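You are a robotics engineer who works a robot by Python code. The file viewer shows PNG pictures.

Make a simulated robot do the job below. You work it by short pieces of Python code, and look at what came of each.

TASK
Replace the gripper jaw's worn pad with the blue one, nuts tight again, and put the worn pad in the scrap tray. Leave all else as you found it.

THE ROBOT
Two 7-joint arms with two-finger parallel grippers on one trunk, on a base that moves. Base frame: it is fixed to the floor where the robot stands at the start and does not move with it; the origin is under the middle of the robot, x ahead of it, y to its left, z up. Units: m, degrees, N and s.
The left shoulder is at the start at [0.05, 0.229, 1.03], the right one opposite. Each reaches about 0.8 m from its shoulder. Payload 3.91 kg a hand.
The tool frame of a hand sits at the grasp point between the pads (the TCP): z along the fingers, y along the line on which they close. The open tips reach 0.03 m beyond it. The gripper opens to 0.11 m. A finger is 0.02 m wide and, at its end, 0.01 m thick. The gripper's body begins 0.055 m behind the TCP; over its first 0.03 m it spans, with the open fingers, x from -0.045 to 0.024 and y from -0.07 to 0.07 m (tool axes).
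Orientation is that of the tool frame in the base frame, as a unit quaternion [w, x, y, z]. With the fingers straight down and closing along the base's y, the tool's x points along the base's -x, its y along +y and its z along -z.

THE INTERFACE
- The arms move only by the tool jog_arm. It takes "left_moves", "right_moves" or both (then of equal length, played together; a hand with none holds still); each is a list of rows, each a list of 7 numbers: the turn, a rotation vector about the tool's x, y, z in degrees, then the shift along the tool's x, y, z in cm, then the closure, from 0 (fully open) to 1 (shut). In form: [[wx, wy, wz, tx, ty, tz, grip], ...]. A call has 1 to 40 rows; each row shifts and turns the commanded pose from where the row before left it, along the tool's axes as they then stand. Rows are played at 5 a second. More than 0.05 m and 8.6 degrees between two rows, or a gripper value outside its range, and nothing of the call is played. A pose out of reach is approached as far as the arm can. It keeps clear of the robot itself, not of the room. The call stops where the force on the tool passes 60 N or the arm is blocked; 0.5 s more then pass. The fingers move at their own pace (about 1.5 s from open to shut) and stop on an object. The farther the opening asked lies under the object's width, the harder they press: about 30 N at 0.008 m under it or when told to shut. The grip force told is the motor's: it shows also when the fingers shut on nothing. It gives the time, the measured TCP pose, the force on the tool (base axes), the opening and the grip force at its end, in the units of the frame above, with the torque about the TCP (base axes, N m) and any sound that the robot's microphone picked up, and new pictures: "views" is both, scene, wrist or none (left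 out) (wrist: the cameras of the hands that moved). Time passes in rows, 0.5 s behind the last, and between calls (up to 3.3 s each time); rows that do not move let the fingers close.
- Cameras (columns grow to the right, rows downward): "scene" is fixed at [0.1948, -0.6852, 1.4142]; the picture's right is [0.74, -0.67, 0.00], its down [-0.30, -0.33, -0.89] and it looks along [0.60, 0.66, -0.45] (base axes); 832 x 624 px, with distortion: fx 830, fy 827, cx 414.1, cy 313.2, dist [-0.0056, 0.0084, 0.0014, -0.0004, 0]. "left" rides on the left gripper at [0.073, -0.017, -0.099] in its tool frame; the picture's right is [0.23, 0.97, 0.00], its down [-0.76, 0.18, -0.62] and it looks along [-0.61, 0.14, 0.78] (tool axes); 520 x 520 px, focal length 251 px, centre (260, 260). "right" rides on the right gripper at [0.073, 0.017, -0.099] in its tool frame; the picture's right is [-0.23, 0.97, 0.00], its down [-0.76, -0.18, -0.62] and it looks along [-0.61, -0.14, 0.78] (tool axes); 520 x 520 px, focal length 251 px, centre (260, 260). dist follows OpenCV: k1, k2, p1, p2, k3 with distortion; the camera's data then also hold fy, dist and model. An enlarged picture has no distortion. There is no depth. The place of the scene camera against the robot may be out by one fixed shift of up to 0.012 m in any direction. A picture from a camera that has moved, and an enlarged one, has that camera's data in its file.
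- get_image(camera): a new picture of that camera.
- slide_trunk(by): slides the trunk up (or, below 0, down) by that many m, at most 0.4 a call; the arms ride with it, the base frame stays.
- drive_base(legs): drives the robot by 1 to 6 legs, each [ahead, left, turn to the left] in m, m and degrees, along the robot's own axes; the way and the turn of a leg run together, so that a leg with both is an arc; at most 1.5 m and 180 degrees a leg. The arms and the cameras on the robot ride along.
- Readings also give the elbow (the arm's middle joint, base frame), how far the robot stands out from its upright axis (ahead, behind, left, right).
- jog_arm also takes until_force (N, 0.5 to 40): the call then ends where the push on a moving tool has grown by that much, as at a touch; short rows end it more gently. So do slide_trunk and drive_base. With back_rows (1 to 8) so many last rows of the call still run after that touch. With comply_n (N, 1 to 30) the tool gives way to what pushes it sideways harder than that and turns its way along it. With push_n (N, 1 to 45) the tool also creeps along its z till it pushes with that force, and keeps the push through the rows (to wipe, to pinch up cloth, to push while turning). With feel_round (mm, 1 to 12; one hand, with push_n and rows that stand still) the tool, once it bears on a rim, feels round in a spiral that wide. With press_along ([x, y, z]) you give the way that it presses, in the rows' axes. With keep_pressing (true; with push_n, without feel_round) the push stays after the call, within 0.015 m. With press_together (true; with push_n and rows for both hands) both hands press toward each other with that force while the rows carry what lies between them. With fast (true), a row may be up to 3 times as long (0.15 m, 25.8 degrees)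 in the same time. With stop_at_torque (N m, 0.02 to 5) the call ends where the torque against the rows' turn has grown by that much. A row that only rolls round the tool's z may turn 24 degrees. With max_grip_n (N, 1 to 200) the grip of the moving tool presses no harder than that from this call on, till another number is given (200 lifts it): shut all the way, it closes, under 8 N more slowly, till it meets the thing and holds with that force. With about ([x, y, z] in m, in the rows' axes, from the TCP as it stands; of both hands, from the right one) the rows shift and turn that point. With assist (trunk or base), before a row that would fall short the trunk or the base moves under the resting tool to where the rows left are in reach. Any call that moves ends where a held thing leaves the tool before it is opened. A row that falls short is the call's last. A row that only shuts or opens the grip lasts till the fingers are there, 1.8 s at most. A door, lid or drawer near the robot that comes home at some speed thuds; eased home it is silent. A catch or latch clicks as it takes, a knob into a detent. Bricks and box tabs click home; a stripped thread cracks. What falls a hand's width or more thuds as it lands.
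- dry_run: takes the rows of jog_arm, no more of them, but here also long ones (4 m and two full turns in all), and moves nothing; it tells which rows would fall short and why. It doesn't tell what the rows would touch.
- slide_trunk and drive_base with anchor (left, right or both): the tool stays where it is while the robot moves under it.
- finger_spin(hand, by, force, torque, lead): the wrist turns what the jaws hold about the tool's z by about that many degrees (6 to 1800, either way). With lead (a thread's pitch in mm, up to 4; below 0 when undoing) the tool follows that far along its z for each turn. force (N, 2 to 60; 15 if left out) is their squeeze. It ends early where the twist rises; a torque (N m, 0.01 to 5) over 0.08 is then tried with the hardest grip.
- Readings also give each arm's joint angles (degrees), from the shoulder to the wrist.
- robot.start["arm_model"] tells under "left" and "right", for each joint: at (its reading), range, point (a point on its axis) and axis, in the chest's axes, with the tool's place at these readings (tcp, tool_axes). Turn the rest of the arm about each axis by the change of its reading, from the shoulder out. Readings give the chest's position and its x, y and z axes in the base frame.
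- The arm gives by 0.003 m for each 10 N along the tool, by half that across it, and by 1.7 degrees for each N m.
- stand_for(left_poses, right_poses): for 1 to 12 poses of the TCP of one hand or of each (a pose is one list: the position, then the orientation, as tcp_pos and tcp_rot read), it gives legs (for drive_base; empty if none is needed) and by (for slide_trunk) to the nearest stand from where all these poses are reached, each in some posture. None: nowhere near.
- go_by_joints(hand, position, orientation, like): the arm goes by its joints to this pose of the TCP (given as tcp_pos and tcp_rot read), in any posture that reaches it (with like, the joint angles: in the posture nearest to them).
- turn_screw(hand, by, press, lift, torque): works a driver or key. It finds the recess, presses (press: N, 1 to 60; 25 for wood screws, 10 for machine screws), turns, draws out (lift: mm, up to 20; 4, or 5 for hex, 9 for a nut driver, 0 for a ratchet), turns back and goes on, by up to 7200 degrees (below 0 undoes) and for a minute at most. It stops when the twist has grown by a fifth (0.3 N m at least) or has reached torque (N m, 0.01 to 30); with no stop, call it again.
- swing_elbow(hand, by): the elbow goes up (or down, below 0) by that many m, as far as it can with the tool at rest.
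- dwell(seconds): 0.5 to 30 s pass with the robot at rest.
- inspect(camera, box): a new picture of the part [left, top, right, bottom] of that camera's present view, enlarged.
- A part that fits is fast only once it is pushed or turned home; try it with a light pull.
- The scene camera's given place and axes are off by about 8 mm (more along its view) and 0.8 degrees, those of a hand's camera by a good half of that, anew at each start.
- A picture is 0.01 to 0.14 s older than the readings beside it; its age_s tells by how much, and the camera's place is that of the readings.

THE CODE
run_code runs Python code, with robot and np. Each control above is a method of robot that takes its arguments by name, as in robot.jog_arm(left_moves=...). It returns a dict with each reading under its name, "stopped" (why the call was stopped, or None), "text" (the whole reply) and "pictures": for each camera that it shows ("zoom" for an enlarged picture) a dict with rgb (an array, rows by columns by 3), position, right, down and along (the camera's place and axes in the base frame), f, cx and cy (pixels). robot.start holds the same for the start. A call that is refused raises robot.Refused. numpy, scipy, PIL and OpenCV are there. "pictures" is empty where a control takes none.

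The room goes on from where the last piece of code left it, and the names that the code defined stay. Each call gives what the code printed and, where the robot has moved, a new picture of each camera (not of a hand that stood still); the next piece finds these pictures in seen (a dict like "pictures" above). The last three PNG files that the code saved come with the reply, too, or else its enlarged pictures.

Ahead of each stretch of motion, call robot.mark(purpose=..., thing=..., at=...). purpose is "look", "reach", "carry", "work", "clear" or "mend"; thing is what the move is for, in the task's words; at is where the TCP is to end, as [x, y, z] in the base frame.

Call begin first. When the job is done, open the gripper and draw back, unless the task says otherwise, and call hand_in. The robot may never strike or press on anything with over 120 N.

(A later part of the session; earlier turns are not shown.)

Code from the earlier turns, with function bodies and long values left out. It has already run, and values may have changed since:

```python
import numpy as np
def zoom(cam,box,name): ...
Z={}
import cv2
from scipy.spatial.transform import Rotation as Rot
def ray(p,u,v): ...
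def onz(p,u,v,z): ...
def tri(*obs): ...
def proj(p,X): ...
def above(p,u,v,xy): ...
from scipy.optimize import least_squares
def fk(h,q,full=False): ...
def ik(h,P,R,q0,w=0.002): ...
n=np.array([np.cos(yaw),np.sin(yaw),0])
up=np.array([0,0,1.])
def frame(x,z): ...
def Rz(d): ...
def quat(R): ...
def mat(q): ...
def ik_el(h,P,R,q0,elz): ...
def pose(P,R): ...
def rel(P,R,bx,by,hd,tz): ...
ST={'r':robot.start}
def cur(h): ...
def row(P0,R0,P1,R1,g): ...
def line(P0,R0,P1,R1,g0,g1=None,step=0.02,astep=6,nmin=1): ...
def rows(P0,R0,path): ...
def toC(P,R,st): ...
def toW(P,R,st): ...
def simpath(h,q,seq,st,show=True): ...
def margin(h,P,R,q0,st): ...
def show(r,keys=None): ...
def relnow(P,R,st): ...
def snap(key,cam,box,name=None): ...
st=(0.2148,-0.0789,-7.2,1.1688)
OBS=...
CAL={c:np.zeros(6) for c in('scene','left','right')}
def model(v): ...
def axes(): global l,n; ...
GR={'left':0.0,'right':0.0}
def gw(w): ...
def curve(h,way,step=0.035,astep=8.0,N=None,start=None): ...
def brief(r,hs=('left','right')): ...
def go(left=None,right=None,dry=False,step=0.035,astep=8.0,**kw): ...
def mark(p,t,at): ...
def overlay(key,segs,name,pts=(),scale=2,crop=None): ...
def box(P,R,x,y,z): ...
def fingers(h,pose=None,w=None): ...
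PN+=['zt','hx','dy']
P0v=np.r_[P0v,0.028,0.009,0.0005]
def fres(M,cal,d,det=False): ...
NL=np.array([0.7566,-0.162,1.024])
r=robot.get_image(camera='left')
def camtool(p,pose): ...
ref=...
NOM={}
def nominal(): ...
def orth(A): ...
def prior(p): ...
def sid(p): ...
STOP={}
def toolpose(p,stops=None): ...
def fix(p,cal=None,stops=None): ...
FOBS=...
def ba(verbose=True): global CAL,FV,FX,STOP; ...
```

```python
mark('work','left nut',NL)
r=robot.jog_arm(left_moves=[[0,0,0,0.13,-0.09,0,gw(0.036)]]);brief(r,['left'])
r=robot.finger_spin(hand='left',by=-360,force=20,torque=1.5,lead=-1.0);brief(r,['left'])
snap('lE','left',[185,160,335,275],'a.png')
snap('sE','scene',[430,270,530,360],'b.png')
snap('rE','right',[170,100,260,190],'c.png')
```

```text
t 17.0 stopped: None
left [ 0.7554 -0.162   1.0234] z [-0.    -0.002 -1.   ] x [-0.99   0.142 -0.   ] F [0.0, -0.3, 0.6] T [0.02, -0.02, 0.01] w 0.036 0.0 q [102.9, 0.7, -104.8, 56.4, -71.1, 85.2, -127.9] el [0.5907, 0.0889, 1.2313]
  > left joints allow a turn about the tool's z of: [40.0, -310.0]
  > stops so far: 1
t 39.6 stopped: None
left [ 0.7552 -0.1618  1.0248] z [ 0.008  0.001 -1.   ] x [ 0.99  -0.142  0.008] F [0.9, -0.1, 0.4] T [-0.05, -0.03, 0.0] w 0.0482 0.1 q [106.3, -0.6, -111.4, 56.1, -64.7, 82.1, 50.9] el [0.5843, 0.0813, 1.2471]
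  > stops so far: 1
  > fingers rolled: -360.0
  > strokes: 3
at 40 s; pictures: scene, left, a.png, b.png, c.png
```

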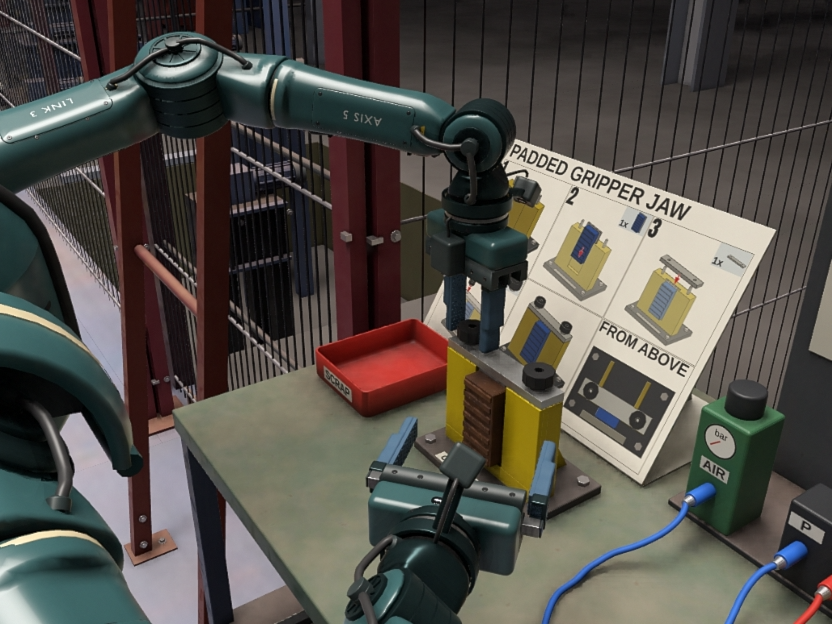

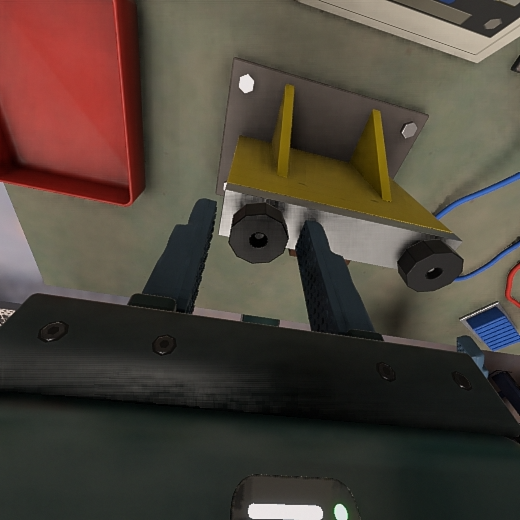

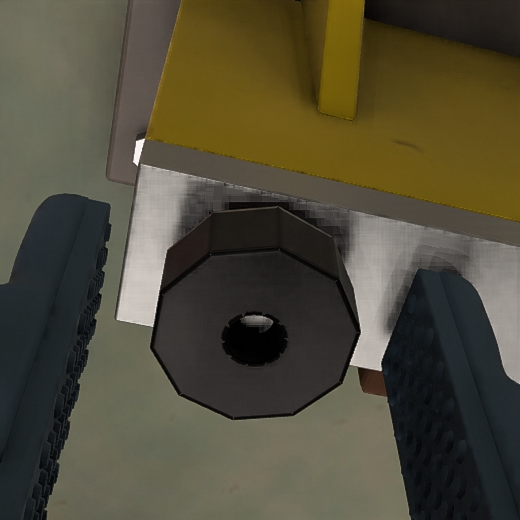

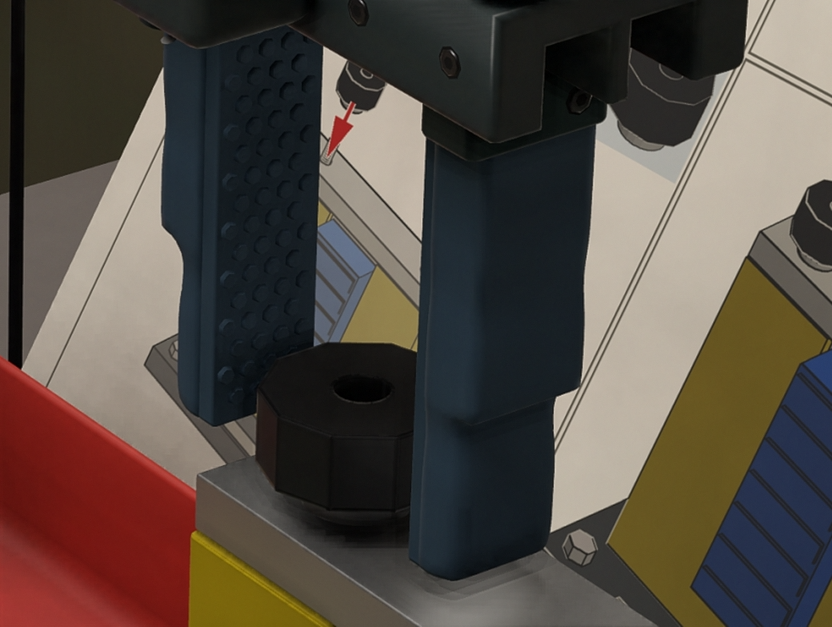

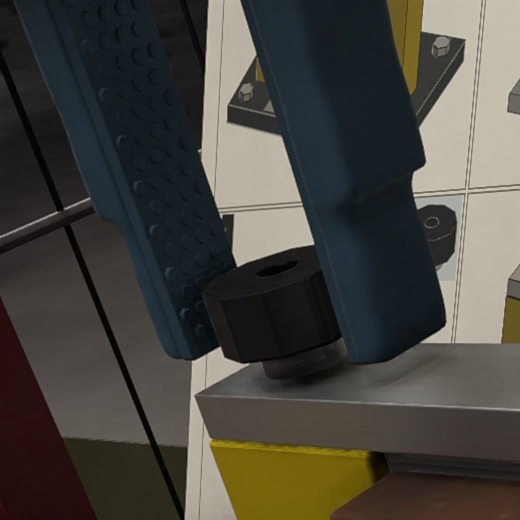

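```python
def shift(a,b,box):
    A=cv2.cvtColor(Z[a]['rgb'],cv2.COLOR_RGB2GRAY).astype(np.float32);B=cv2.cvtColor(Z[b]['rgb'],cv2.COLOR_RGB2GRAY).astype(np.float32)
    l_,t,r_,b_=box;T=A[t:b_,l_:r_];m=25
    S=cv2.matchTemplate(cv2.resize(B[t-m:b_+m,l_-m:r_+m],None,fx=4,fy=4,interpolation=cv2.INTER_CUBIC),cv2.resize(T,None,fx=4,fy=4,interpolation=cv2.INTER_CUBIC),cv2.TM_CCOEFF_NORMED)
    _,mx,_,loc=cv2.minMaxLoc(S);return np.array(loc)/4-m,mx
for a,b_,bx in [('sD','sE',(325,375,400,420)),('rD','rE',(245,258,305,292))]:
    s,q_=shift(a,b_,bx);p=fix(Z[a]);d=(proj(p,FX['nutL']+[0,0,.001])-proj(p,FX['nutL']));print(s,q_,s[1]/d[1])
snap('lE2','left',[205,45,475,315],'a.png')
snap('lE3','left',[440,280,520,360],'b.png')
```

```text
[ 0.25 -7.25] 0.9636910557746887 1.2579771583532429
[-2.25 -6.25] 0.9972434639930725 1.223116642723917
at 40 s; pictures: a.png, b.png
```

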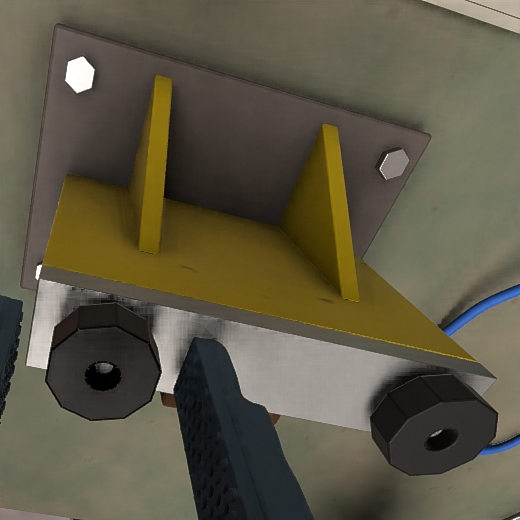

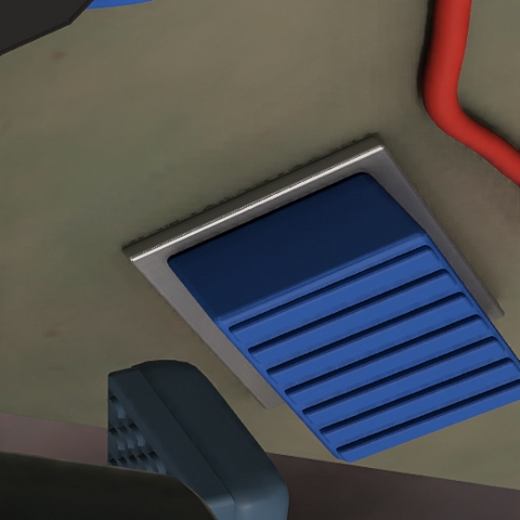

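```python
import time
OBS['lE2']=dict(barBL=(41,278),barFL=(27,364),barBR=(496,378),topBL=(44,264),topBR=(475,361),nutR=(441,439),boltBL=(80,74),boltBR=(394,163))
OBS['lE']=dict(barBL=(140,164),barFL=(116,320),topBL=(145,138))
FOBS+=[('lE','lE',0.0482,0.001,{(1,-1):(110,204),(1,1):(420,268),(-1,1):(382,366)})]
mark('work','left nut',NL+[0,0,0.008])
t0=time.time()
r=robot.finger_spin(hand='left',by=-1800,force=15,lead=-1.25);brief(r,['left']);print(time.time()-t0)
snap('sG','scene',[430,270,530,360],'b.png')
snap('rG','right',[170,100,260,190],'c.png')
```

```text
t 100.7 stopped: None
left [ 0.7568 -0.1626  1.0284] z [-0.002  0.017 -1.   ] x [-0.207  0.978  0.017] F [-0.1, -0.9, 0.1] T [0.02, 0.0, 0.0] w 0.048 0.0 q [102.4, -0.1, -103.1, 54.7, -72.7, 87.6, 162.1] el [0.5914, 0.0877, 1.2276]
  > stops so far: 1
  > fingers rolled: -830.0
  > strokes: 6
39.555691719055176
at 101 s; pictures: scene, left, b.png, c.png
```

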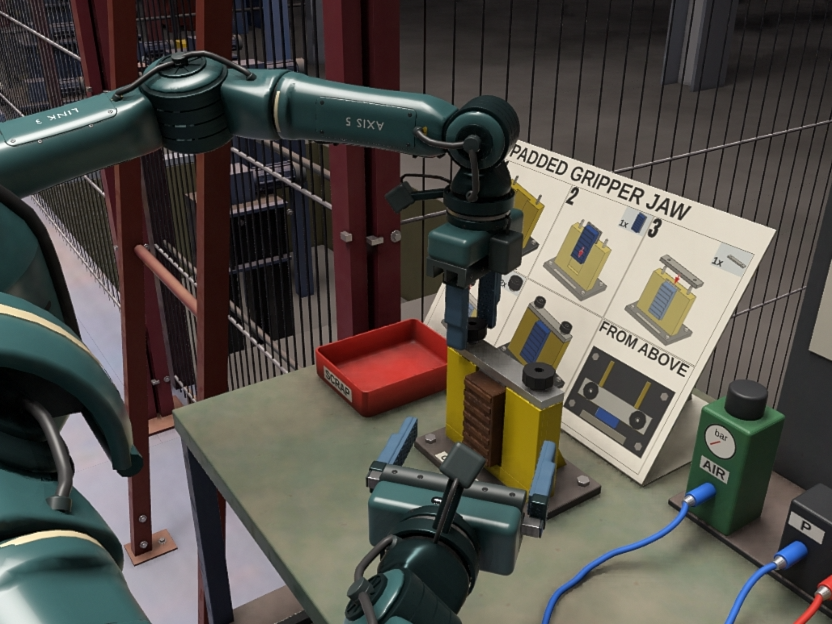

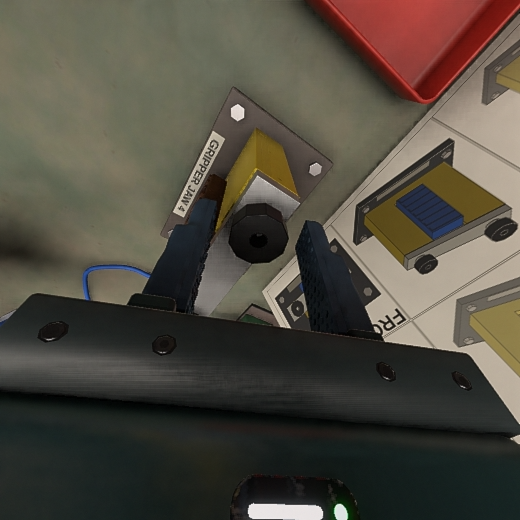

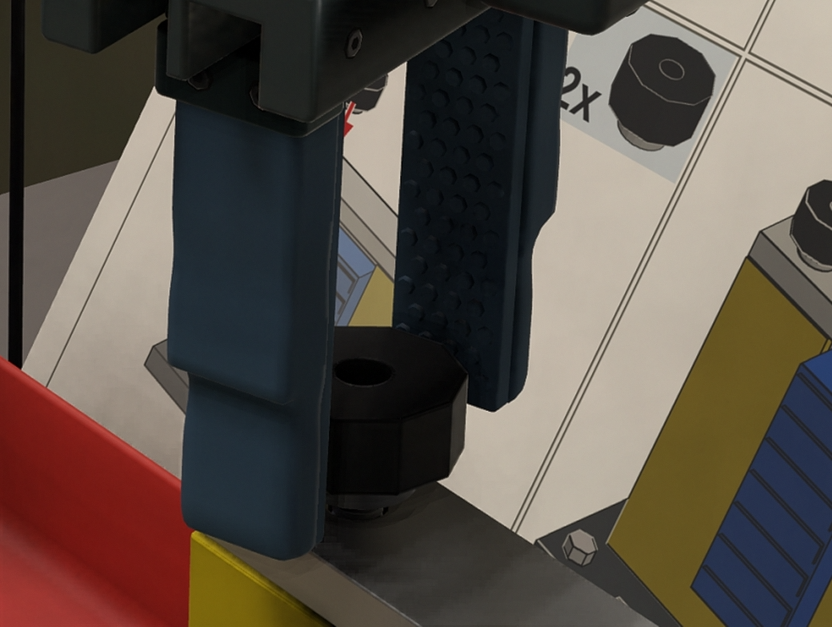

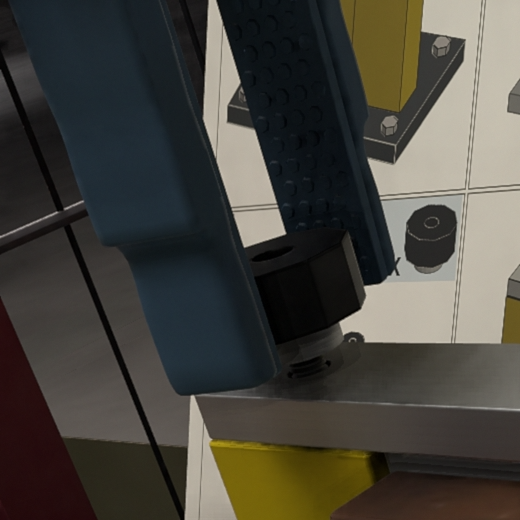

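```python
r=robot.finger_spin(hand='left',by=-1800,force=15,lead=-1.25);brief(r,['left'])
snap('sG','scene',[430,270,530,360],'b.png')
snap('rG','right',[170,100,260,190],'c.png')
```

```text
t 130.2 stopped: it has come off its thread and is still held
left [ 0.7567 -0.1619  1.0346] z [-0.002  0.016 -1.   ] x [-0.037  0.999  0.016] F [0.2, -0.6, -1.0] T [-0.01, 0.01, -0.02] w 0.0313 14.5 q [100.5, 0.1, -98.0, 54.2, -77.3, 90.6, 152.5] el [0.5946, 0.0851, 1.2168]
  > stops so far: 1
  > fingers rolled: -350.0
  > strokes: 3
  > stopped: it has come off its thread and is still held
at 130 s; pictures: scene, left, b.png, c.png
```

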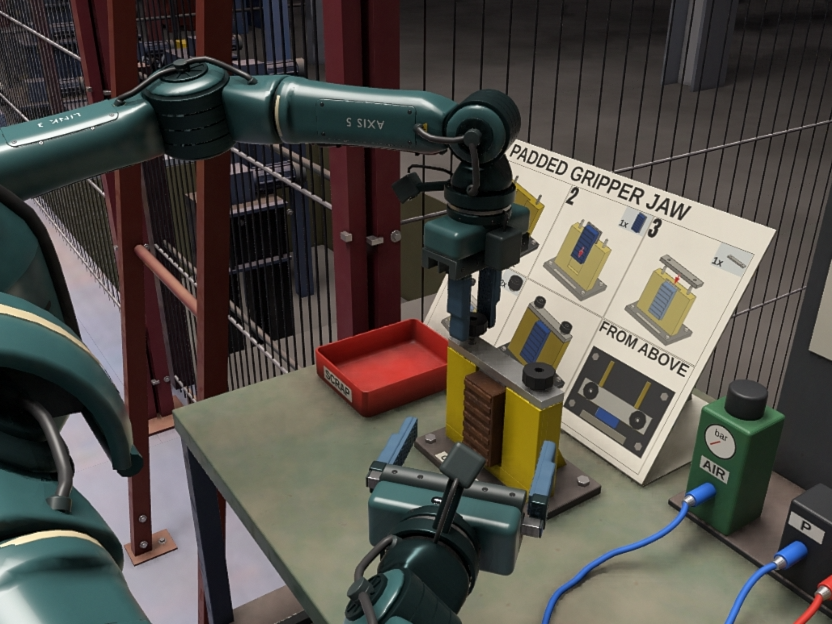

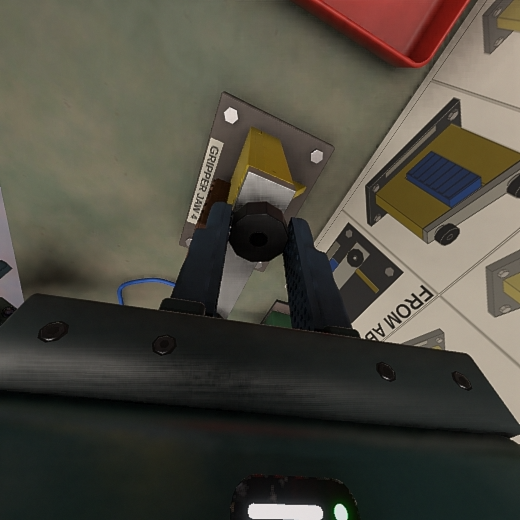

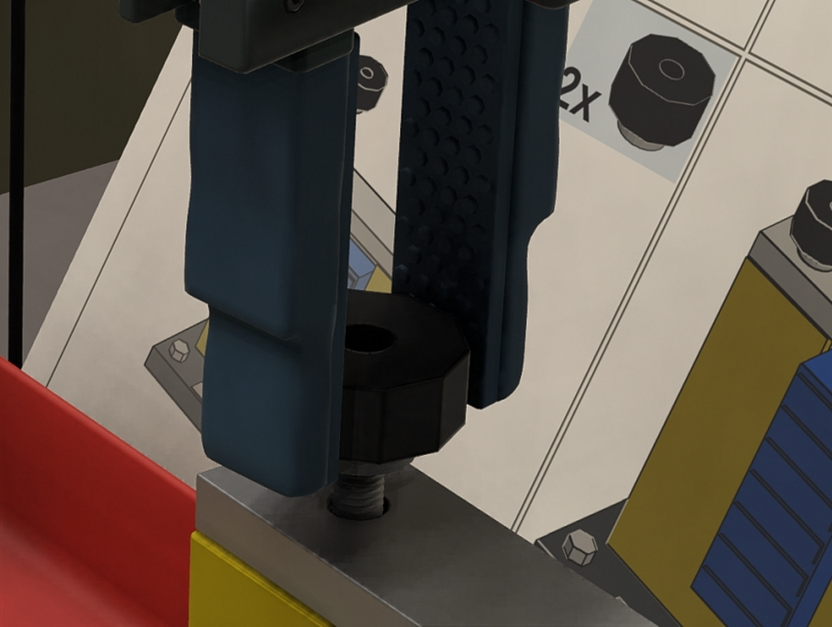

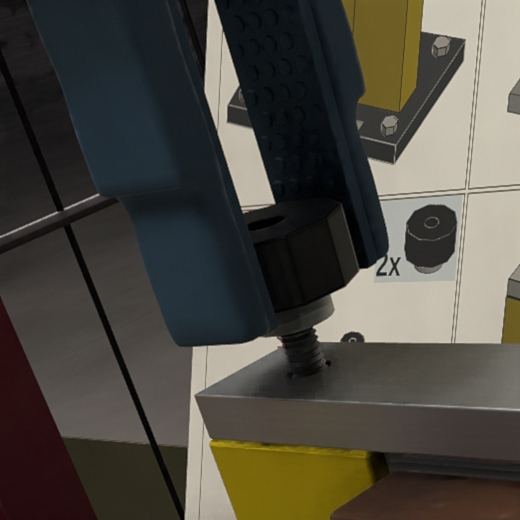

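```python
GR['left']=1.0
snap('lH','left',[185,160,335,275],'a.png')
OFFL=cur('left')
ba()
p=fix(Z['c3']);c0=FX['nutR']
V=np.array([onz(p,u,v,c0[2]) for u,v in [(517,367),(541,395),(596,407),(663,404),(709,383),(716,352),(689,323),(638,311),(576,312),(533,333)]]);print(V.mean(0),np.linalg.norm(V-c0,axis=1),np.degrees(np.arctan2(V[:,1]-c0[1],V[:,0]-c0[0]))%36)
p=fix(Z['b']);A=onz(p,403,598,FX['botFR'][2]);print('plate',A,above(p,403,614,A))
p=fix(Z['rB']);A=onz(p,54,404,FX['botFR'][2]);print('plate',A,above(p,58,418,A))
def dirn(a): return np.array([np.cos(np.radians(a)),np.sin(np.radians(a)),0])
```

```text
cost 60.2 400
{'x': (0.7487, 0.0004), 'y': (-0.2142, 0.0004), 'z': (0.9803, 0.0005), 'yaw': (-0.1403, 0.002), 'L': (0.1497, 0.0004), 'T': (0.0294, 0.0002), 'H': (0.1179, 0.0004), 'bar': (0.0104, 0.0002), 'sw': (0.0494, 0.0004), 'ns': (0.1061, 0.0004), 'nh': (0.0296, 0.0002), 'na': (0.0, 0.0002), 'bx': (-0.0361, 0.0003), 'by': (0.0761, 0.0002), 'bz': (0.0046, 0.0004), 'bx2': (0.0557, 0.0004), 'lx1': (-0.048, 0.0003), 'lx2': (-0.035, 0.0003), 'ly': (0.0503, 0.0002), 'zt': (0.0286, 0.0006), 'hx': (0.0099, 0.0001), 'dy': (0.0012, 0.0002)} yaw -8.036129989163173
scene [  3.8618  -5.1015 -17.2025] [-0.4857 -0.1066 -0.2541]
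left [-0.0867 -1.803   3.2455] [-0.1406  0.3814  0.1134]
right [ 0.0183  1.9271 -5.204 ] [ 0.4095 -0.4567  0.0377]
[('rA', 'botFR', array([-3.9,  1.3])), ('lA', 'barBL', array([ 0. , -3.6]))]
nutL [ 0.7561 -0.1616  1.0099] nutR [ 0.7413 -0.2667  1.0099] stop rms 0.00022744794294498287
[ 0.7411 -0.2669  1.0099] [0.017  0.0182 0.0163 0.0153 0.0158 0.0164 0.0173 0.0158 0.0153 0.015 ] [ 4.3951 34.1529 28.2442 32.4862  0.1136  0.3079 33.7486 28.1186 30.8331 35.1498]
plate [ 0.6861 -0.297   0.8624] (array([ 0.6863, -0.2973,  0.8546]), np.float64(0.00045922759603033873))
plate [ 0.7101 -0.122   0.8624] (array([ 0.7093, -0.1214,  0.8539]), np.float64(0.0010329894116501092))
at 130 s; pictures: a.png
```

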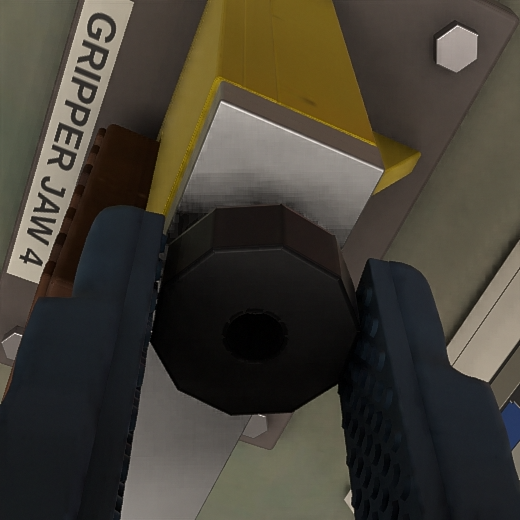

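```python
ZT=0.854
PUTL=np.array([0.655,-0.065,ZT+0.0339]);RPL=frame(dirn(125),-up)
P,R=cur('left')
RR=frame(dirn(-75),-up);NR=np.r_[FX['nutR'][:2],1.024]
Pr,Rr=cur('right')
half=Rr@Rot.from_rotvec(Rot.from_matrix(Rr.T@RR).as_rotvec()*0.5).as_matrix()
lw=[(P+[0,0,0.022],frame(R[:,0],-up),1.0),(np.array([0.70,-0.105,1.045]),frame(dirn(108),-up),1.0),(PUTL+[0.003,-0.003,0.06],RPL,1.0),(PUTL+[0,0,0.006],RPL,1.0)]
rw=[(np.array([0.66,-0.305,1.07]),half,gw(0.08)),(NR+[0,0,0.038],RR,gw(0.052))]
go(left=lw,right=rw,dry=True)
q=simpath('right',np.array(ST['r']['right_joint angles']),[('a',)+rw[0][:2],('b',)+rw[1][:2]],st)
q=simpath('left',np.array(ST['r']['left_joint angles']),[('a',)+w[:2] for w in lw],st)
P0,R0_=cur('right')
for rwi in curve('right',rw):
    P0=P0+R0_@np.array(rwi[3:6])/100;R0_=R0_@Rot.from_rotvec(np.radians(rwi[:3])).as_matrix()
    tips=[P0+R0_@np.array([0,s*(0.055*(1-rwi[6])+.01),0.03]) for s in(1,-1)];print(P0.round(3),tips[0].round(3),tips[1].round(3))
```

```text
DRY 18 left hand would fall short: row 12, 13, 14, 16, 18 (row 12: joint 3, 7 at its end (1 is at the shoulder); short by 0.011 m and 2.0 degrees; another posture of the arm reaches the last pose; with assist the robot looks for a place from which the rows are in reach)
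a [ 83.  55. -77. 133.  46. -81. -77.] 0.0 [ 0.4  -0.58  1.15]
b [  95.   23.  -82.   73.   91. -101.  -62.] 0.0 [ 0.51 -0.45  1.2 ]
a [103.   1. -98.  55. -75.  91. 153.] 0.0 [0.59 0.09 1.23]
a [ 123.   10. -125.   84.  -52.   70.  172.] 0.0 [0.56 0.15 1.33]
a [ 127.    4. -147.   95.  -33.   46.  172.] 0.0218 [0.55 0.12 1.34]
a [ 118.    5. -147.   92.  -38.   44.  172.] 0.0289 [0.57 0.12 1.3 ]
[ 0.606 -0.312  1.007] [ 0.662 -0.354  1.003] [ 0.602 -0.242  1.009]
[ 0.612 -0.312  1.02 ] [ 0.663 -0.357  1.009] [ 0.615 -0.243  1.024]
[ 0.618 -0.311  1.031] [ 0.663 -0.358  1.014] [ 0.628 -0.245  1.038]
[ 0.624 -0.311  1.042] [ 0.663 -0.358  1.019] [ 0.641 -0.247  1.049]
[ 0.631 -0.31   1.052] [ 0.663 -0.358  1.024] [ 0.653 -0.25   1.059]
[ 0.638 -0.309  1.059] [ 0.664 -0.356  1.028] [ 0.666 -0.253  1.066]
[ 0.645 -0.308  1.065] [ 0.664 -0.354  1.03 ] [ 0.678 -0.256  1.07 ]
[ 0.653 -0.306  1.069] [ 0.665 -0.351  1.031] [ 0.69  -0.259  1.072]
[ 0.661 -0.305  1.07 ] [ 0.666 -0.347  1.031] [ 0.701 -0.263  1.07 ]
[ 0.669 -0.303  1.07 ] [ 0.667 -0.343  1.029] [ 0.711 -0.266  1.067]
[ 0.677 -0.3    1.07 ] [ 0.67  -0.337  1.029] [ 0.722 -0.267  1.063]
[ 0.686 -0.296  1.07 ] [ 0.673 -0.329  1.029] [ 0.731 -0.268  1.059]
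[ 0.696 -0.292  1.069] [ 0.677 -0.321  1.029] [ 0.741 -0.268  1.055]
[ 0.705 -0.287  1.068] [ 0.682 -0.312  1.03 ] [ 0.749 -0.267  1.05 ]
[ 0.715 -0.282  1.067] [ 0.688 -0.302  1.031] [ 0.757 -0.265  1.045]
[ 0.726 -0.276  1.065] [ 0.695 -0.292  1.031] [ 0.765 -0.263  1.04 ]
[ 0.736 -0.27   1.063] [ 0.703 -0.281  1.032] [ 0.773 -0.259  1.035]
[ 0.741 -0.267  1.062] [ 0.707 -0.276  1.032] [ 0.776 -0.257  1.032]
at 130 s; pictures: scene
```

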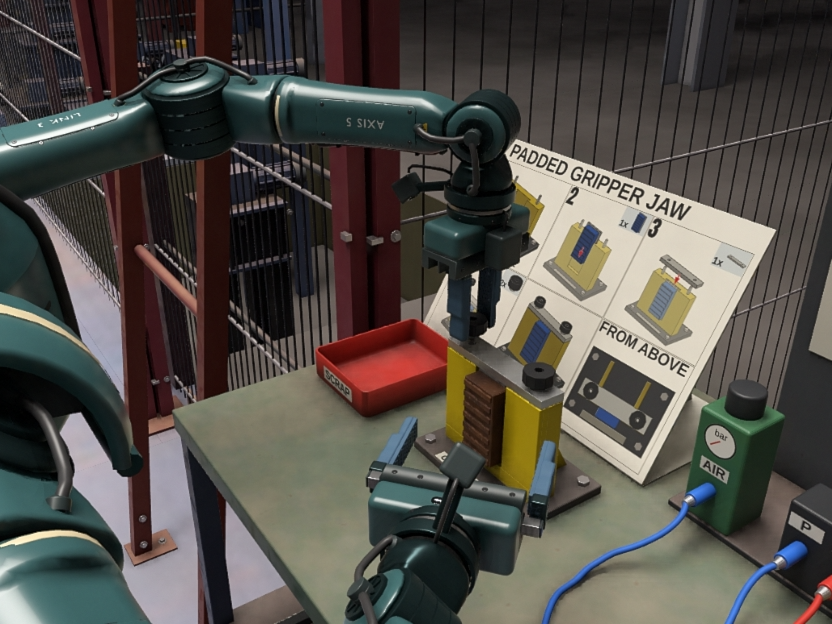

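```python
RPL=frame(dirn(55),-up)
P,R=cur('left')
lw=[(P+[0,0,0.022],frame(R[:,0],-up),1.0),(np.array([0.70,-0.105,1.045]),frame(dirn(72),-up),1.0),(PUTL+[0.003,-0.003,0.06],RPL,1.0),(PUTL+[0,0,0.006],RPL,1.0)]
rw=[(np.array([0.66,-0.305,1.085]),half,gw(0.08)),(NR+[0,0,0.038],RR,gw(0.052))]
mark('carry','left nut',PUTL)
r=go(left=lw,right=rw)
if r:
    snap('lI','left',[185,160,335,275],'a.png')
    snap('rI','right',[170,110,350,290],'b.png')
```

```text
t 134.6 stopped: None
left [ 0.6564 -0.0658  0.893 ] z [ 0.002  0.001 -1.   ] x [0.573 0.819 0.002] F [-0.2, 0.0, -0.3] T [-0.01, -0.01, -0.02] w 0.0309 29.6 q [90.7, 24.6, -105.1, 99.0, -91.8, 75.2, 136.7] el [0.5928, 0.2194, 1.1617]
right [ 0.7415 -0.2658  1.06  ] z [-0.006 -0.001 -1.   ] x [ 0.258 -0.966 -0.001] F [0.1, 0.3, -0.1] T [0.02, 0.0, 0.0] w 0.0519 0.1 q [91.4, 22.2, -75.3, 71.9, 86.6, -105.0, -62.6] el [0.5135, -0.4438, 1.174]
  > left joints allow a turn about the tool's z of: [300.0, -30.0]
  > right joints allow a turn about the tool's z of: [230.0, -110.0]
  > stops so far: 1
at 135 s; pictures: scene, right, left, a.png, b.png
```

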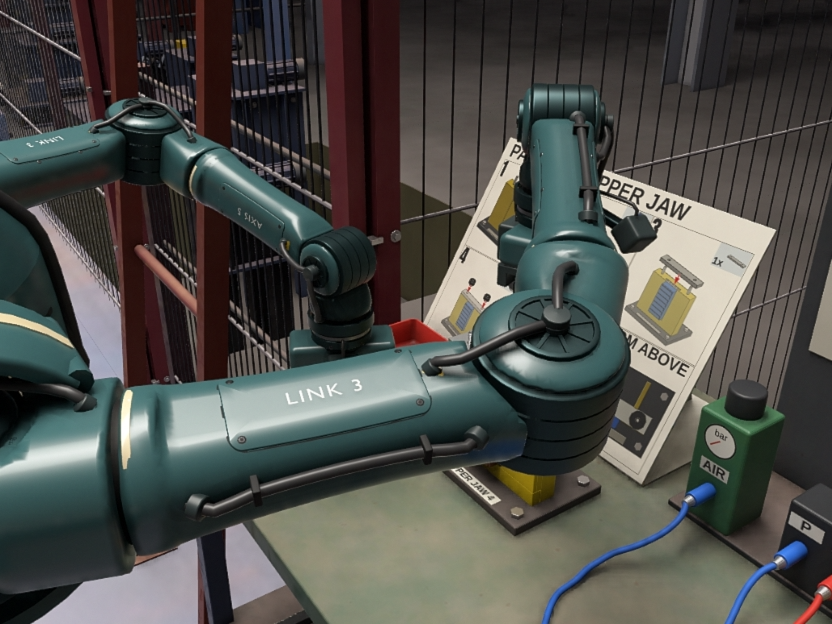

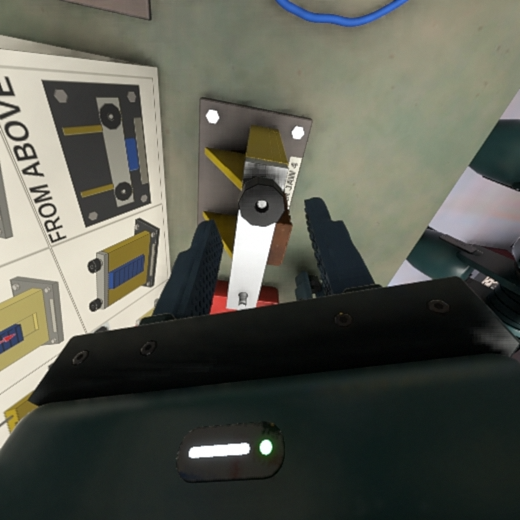

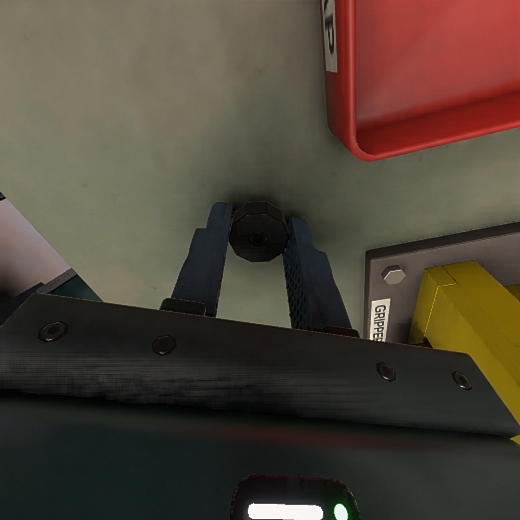

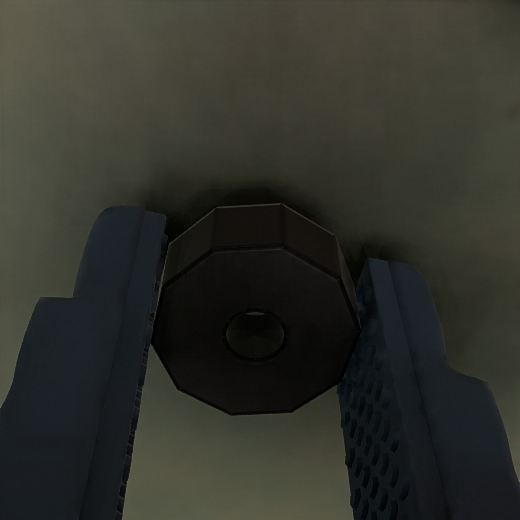

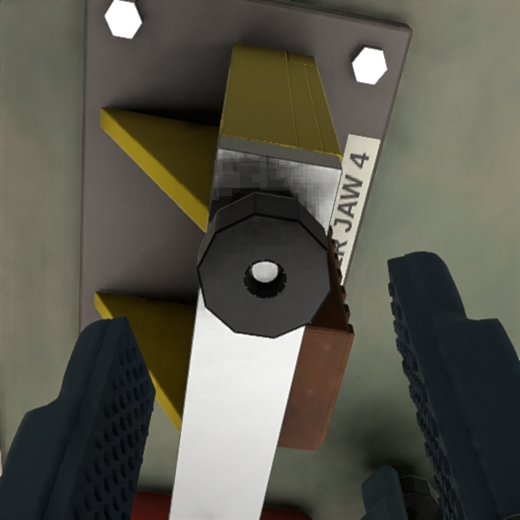

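```python
OBS['rI']=dict(nutR=(265,277),barBR=(217,148),barFR=(341,169),botBR=(233,44),botFR=(314,56),boltBR=(123,18),boltFR=(369,66),labBR=(349,134),labFR=(381,139))
FOBS+=[('rI','rI',0.0519,0.0015,{(1,-1):(126,317),(-1,-1):(156,390),(1,1):(388,259)})]
ba()
P,R=toolpose(Z['rI']);print('nutR in tool',R.T@(FX['nutR']-P),P,R[:,2])
mark('carry','left nut',PUTL)
r=robot.jog_arm(left_moves=[[0,0,0,0,0,0.15,1.0]]*6,until_force=3);brief(r,['left'])
```

```text
cost 65.5 431
{'x': (0.7488, 0.0003), 'y': (-0.2143, 0.0003), 'z': (0.9803, 0.0004), 'yaw': (-0.1399, 0.0018), 'L': (0.1498, 0.0004), 'T': (0.0295, 0.0002), 'H': (0.1179, 0.0004), 'bar': (0.0104, 0.0002), 'sw': (0.0494, 0.0004), 'ns': (0.1063, 0.0004), 'nh': (0.0296, 0.0002), 'na': (0.0, 0.0002), 'bx': (-0.0361, 0.0003), 'by': (0.0762, 0.0002), 'bz': (0.0045, 0.0004), 'bx2': (0.0556, 0.0004), 'lx1': (-0.0481, 0.0003), 'lx2': (-0.035, 0.0003), 'ly': (0.0503, 0.0002), 'zt': (0.0285, 0.0005), 'hx': (0.0098, 0.0001), 'dy': (0.0012, 0.0002)} yaw -8.013759249909981
scene [  3.9888  -5.0673 -17.9166] [-0.4829 -0.1109 -0.2697]
left [-0.0845 -1.7386  3.1295] [-0.1382  0.3823  0.0963]
right [ 0.3141  2.0355 -5.3822] [ 0.4219 -0.4947  0.025 ]
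[('rA', 'botFR', array([-3.7,  1.2]))]
nutL [ 0.7563 -0.1616  1.0099] nutR [ 0.7415 -0.2669  1.0099] stop rms 0.00025579749620690016
nutR in tool [0.001  0.0002 0.0498] [ 0.7417 -0.2658  1.0597] [-0.0045 -0.0011 -1.    ]
t 136.3 stopped: None
left [ 0.6544 -0.0668  0.8838] z [ 0.002  0.001 -1.   ] x [0.573 0.819 0.002] F [0.2, 0.1, 0.0] T [0.02, 0.04, -0.02] w 0.0309 29.1 q [89.8, 24.4, -105.6, 98.6, -92.7, 74.5, 136.8] el [0.5935, 0.2202, 1.1552]
  > left joints allow a turn about the tool's z of: [300.0, -30.0]
  > stops so far: 1
at 136 s; pictures: scene, left
```

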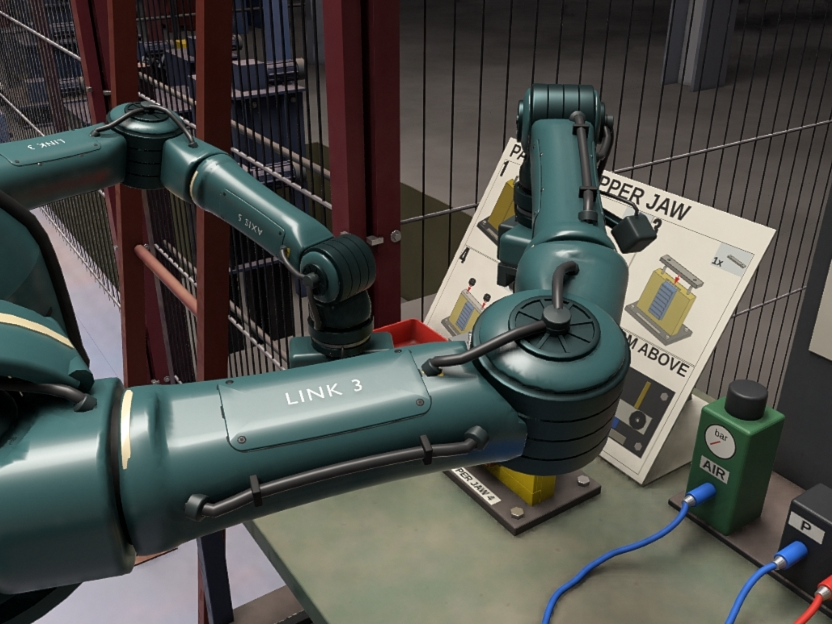

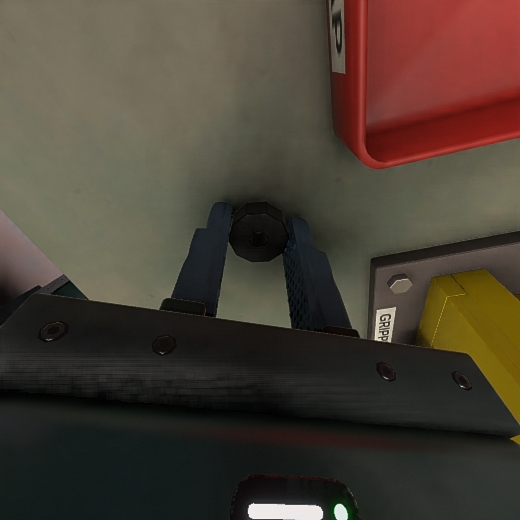

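```python
snap('lJ','left',[185,160,335,275])
print(shift('lI','lJ',(200,260,320,400)))
r=robot.jog_arm(left_moves=[[0,0,0,0,0,0.1,1.0]]*6,until_force=2.5);brief(r,['left'])
snap('lK','left',[185,160,335,275],'a.png')
print(shift('lI','lK',(200,260,320,400)))
```

```text
(array([0., 0.]), 0.9449042677879333)
t 137.4 stopped: stopped in row 3 (left hand): the force on the tool changed by as much as was asked; the commanded pose now lies on the row's line, as far along as the tool got
left [ 0.6545 -0.0669  0.8835] z [ 0.002  0.001 -1.   ] x [0.573 0.819 0.002] F [0.5, -0.2, -0.5] T [-0.02, 0.01, -0.01] w 0.0309 29.2 q [89.8, 24.4, -105.7, 98.6, -92.7, 74.5, 136.8] el [0.594, 0.2165, 1.1554]
  > left joints allow a turn about the tool's z of: [300.0, -30.0]
  > stops so far: 1
  > stopped in row 3 (left hand): the force on the tool changed by as much as was asked; the commanded pose now lies on the row's line, as far along as the tool got
(array([0., 0.]), 0.9406434893608093)
at 137 s; pictures: scene, a.png
```

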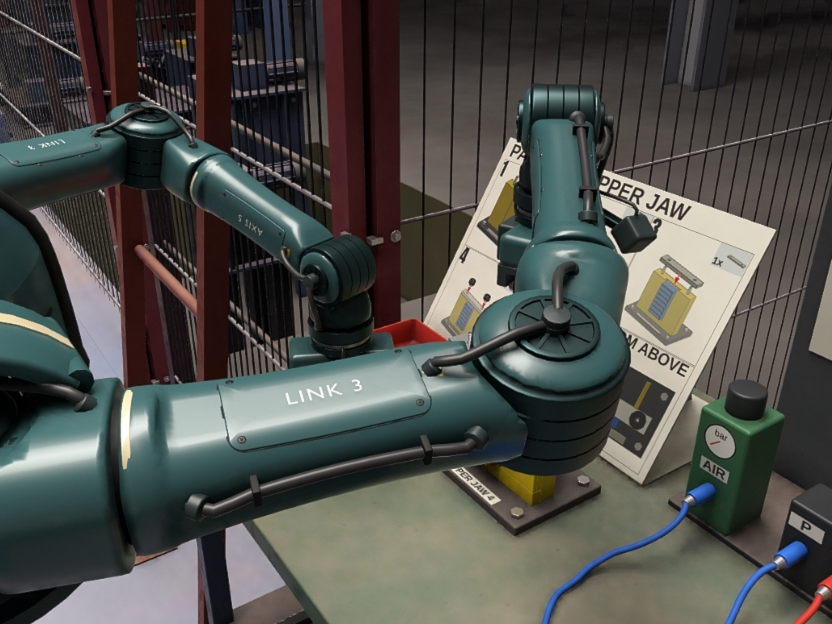

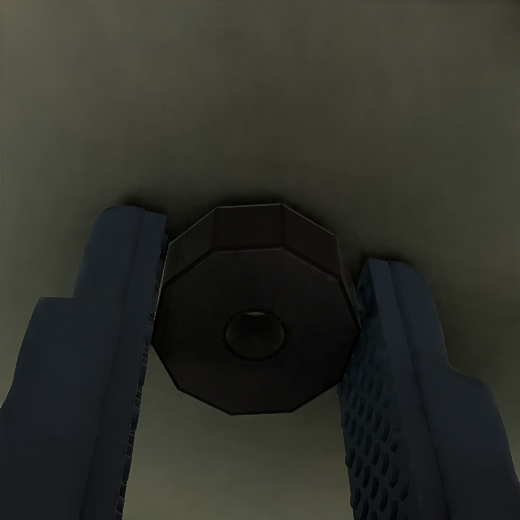

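```python
ZT=0.850
def est(h):
    p=dict(robot.get_image(camera=h)['pictures'][h]);p['cam']=h;p['tcp']=cur(h);return toolpose(p)
NUTL_TABLE=est('left');print(NUTL_TABLE[0])
def go(left=None,right=None,dry=False,step=0.035,astep=8.0,**kw):
    W={h:w for h,w in(('left',left),('right',right)) if w}
    S={h:est(h) for h in W}
    N=max(len(curve(h,W[h],step,astep,start=S[h])) for h in W)
    a={h+'_moves':curve(h,W[h],step,astep,N,start=S[h]) for h in W}
    return play(a,dry,**kw)
def play(a,dry=False,**kw):
    t=robot.dry_run(**a)['text']
    if dry or 'every row is in reach' not in t:
        print('DRY',len(list(a.values())[0]),t);return None
    r=robot.jog_arm(**a,**kw)
    for k,v in a.items(): GR[k[:-6]]=v[-1][6]
    brief(r,[k[:-6] for k in a]);return r
NR=np.r_[FX['nutR'][:2],1.024]
Sl=est('left');Sr=est('right')
GR['left']=gw(0.05)
lrows=[[0,0,0,0,0,0,gw(0.05)]]*3+curve('left',[(Sl[0]+[0,0,0.035],Sl[1],gw(0.05)),(np.array([0.675,-0.06,1.04]),frame(dirn(70),-up),gw(0.05))],start=Sl)
rrows=curve('right',[(NR,RR,gw(0.043))],N=6,start=Sr)
for x in rrows: x[6]=gw(0.043)
rrows+=[[0,0,0,0,0,0,gw(0.043)]]*(len(lrows)-len(rrows))
mark('reach','right nut',NR)
r=play(dict(left_moves=lrows,right_moves=rrows))
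snap('rJ','right',[185,160,335,275],'a.png')
snap('lL','left',[130,100,400,370],'b.png')
```

```text
[ 0.6553 -0.0665  0.8837]
t 139.6 stopped: None
left [ 0.6754 -0.0598  1.0405] z [ 0.001 -0.002 -1.   ] x [ 0.341  0.94  -0.001] F [0.0, -0.3, 0.6] T [-0.01, -0.03, -0.01] w 0.0499 0.1 q [103.6, 26.2, -95.3, 95.6, -77.9, 89.6, 145.9] el [0.5831, 0.2282, 1.2279]
right [ 0.7409 -0.2665  1.0258] z [-0.006 -0.001 -1.   ] x [ 0.258 -0.966 -0.001] F [0.6, 0.2, -0.1] T [0.01, 0.04, -0.03] w 0.0432 0.0 q [87.8, 23.3, -76.2, 74.0, 84.4, -102.0, -62.2] el [0.5114, -0.4527, 1.1573]
  > left joints allow a turn about the tool's z of: [320.0, -30.0]
  > right joints allow a turn about the tool's z of: [230.0, -110.0]
  > stops so far: 1
at 140 s; pictures: scene, right, left, a.png, b.png
```

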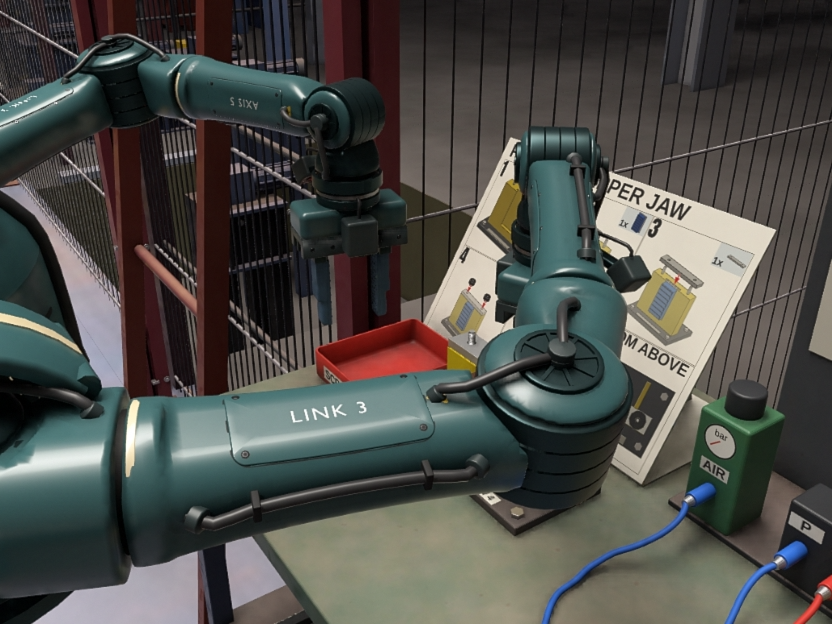

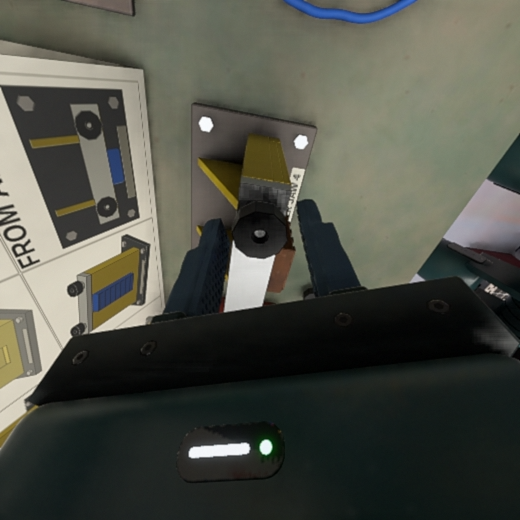

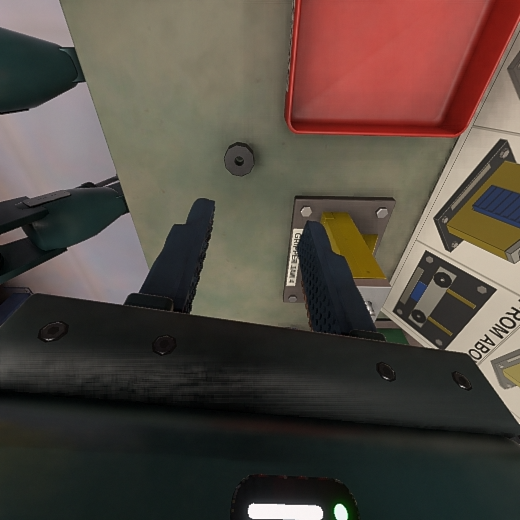

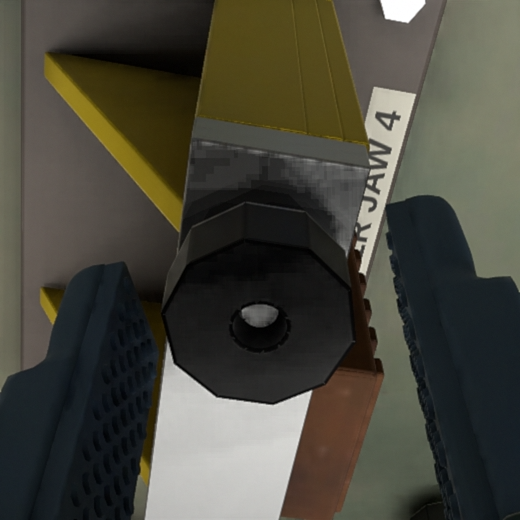

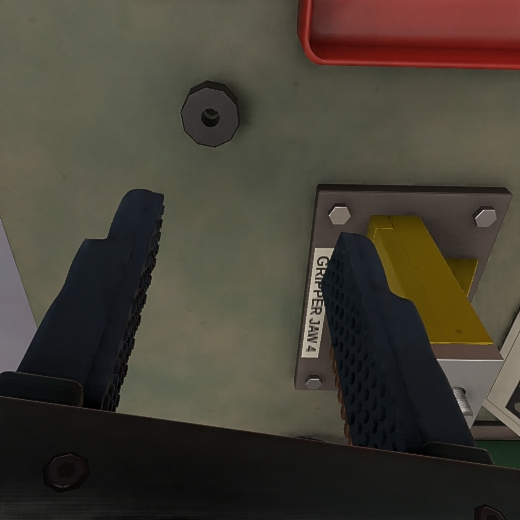

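```python
OBS['rJ']=dict(nutR=(260,326),barBR=(191,141),barFR=(367,168),topBR=(196,117),topFR=(367,143),labBR=(374,86),labFR=(417,92))
FOBS+=[('rJ','rJ',0.0432,0.0005,{(1,-1):(123,262),(-1,-1):(158,357),(1,1):(386,206)})]
OBS['lL']=dict(boltFL=(339,215),boltBL=(485,217),barBL=(503,360),topBL=(494,344),botFL=(371,215))
ba()
P,R=toolpose(Z['rJ']);dn=R.T@(FX['nutR']-P);print('nutR in tool',dn,P,R[:,2])
p=fix(Z['lL']);print('nut on table',onz(p,210,117,ZT+0.0193))
p=fix(Z['rJ'])
print('seams',[ (onz(p,u,v,FV['z'])-FX['topFR'])@n for u,v in[(367,143),(344,140),(309,134),(196,117)]])
```

```text
cost 73.2 474
{'x': (0.7489, 0.0003), 'y': (-0.2144, 0.0003), 'z': (0.9804, 0.0004), 'yaw': (-0.1397, 0.0017), 'L': (0.1498, 0.0004), 'T': (0.0296, 0.0002), 'H': (0.118, 0.0004), 'bar': (0.0104, 0.0002), 'sw': (0.0494, 0.0004), 'ns': (0.1064, 0.0004), 'nh': (0.0296, 0.0002), 'na': (-0.0, 0.0002), 'bx': (-0.0361, 0.0003), 'by': (0.0762, 0.0002), 'bz': (0.0045, 0.0004), 'bx2': (0.0556, 0.0004), 'lx1': (-0.0482, 0.0003), 'lx2': (-0.035, 0.0002), 'ly': (0.0503, 0.0002), 'zt': (0.0284, 0.0005), 'hx': (0.0098, 0.0001), 'dy': (0.0012, 0.0002)} yaw -8.005863004700867
scene [  3.9434  -5.1279 -18.3172] [-0.4823 -0.1041 -0.2772]
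left [-0.0554 -1.6928  3.126 ] [-0.1398  0.3669  0.1012]
right [ 0.3768  1.8724 -5.5316] [ 0.4016 -0.5097  0.0458]
[('rA', 'botFR', array([-3.7,  1.2])), ('rJ', (-1, -1), array([-0.2, -3.8]))]
nutL [ 0.7563 -0.1617  1.0099] nutR [ 0.7415 -0.2671  1.0099] stop rms 0.0002636739961412083
nutR in tool [ 0.0002 -0.0009  0.0145] [ 0.7406 -0.2671  1.0244] [-0.0037 -0.0011 -1.    ]
nut on table [ 0.6547 -0.0649  0.8693]
seams [np.float64(-0.0005442365605482358), np.float64(0.003552517262708005), np.float64(0.009804826949869816), np.float64(0.029586166559589202)]
at 140 s; pictures: none, as the robot has not moved
```

```python
mark('work','right nut',NR+[0,0,0.01])
r=robot.jog_arm(right_moves=[[0,0,0,0.02,-0.08,0.08,gw(0.036)]]);brief(r,['right'])
r=robot.finger_spin(hand='right',by=-1800,force=15,torque=1.5,lead=-1.25);brief(r,['right'])
snap('rK','right',[185,160,335,275],'a.png')
```

```text
t 140.4 stopped: None
right [ 0.7422 -0.2673  1.0238] z [-0.006 -0.001 -1.   ] x [ 0.258 -0.966 -0.001] F [-0.1, -0.3, -0.7] T [-0.02, 0.01, 0.02] w 0.0358 0.0 q [87.7, 23.3, -76.2, 73.8, 84.3, -101.8, -62.4] el [0.5107, -0.451, 1.1555]
  > right joints allow a turn about the tool's z of: [230.0, -110.0]
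  > stops so far: 1
t 211.2 stopped: None
right [ 0.7412 -0.2669  1.027 ] z [ 0.001  0.006 -1.   ] x [0.966 0.26  0.003] F [-0.5, 0.0, -0.1] T [0.0, -0.01, 0.03] w 0.048 0.0 q [82.2, 21.8, -66.8, 74.0, 77.2, -106.9, -153.3] el [0.5127, -0.442, 1.1333]
  > stops so far: 1
  > fingers rolled: -990.0
  > strokes: 7
at 211 s; pictures: scene, right, a.png
```

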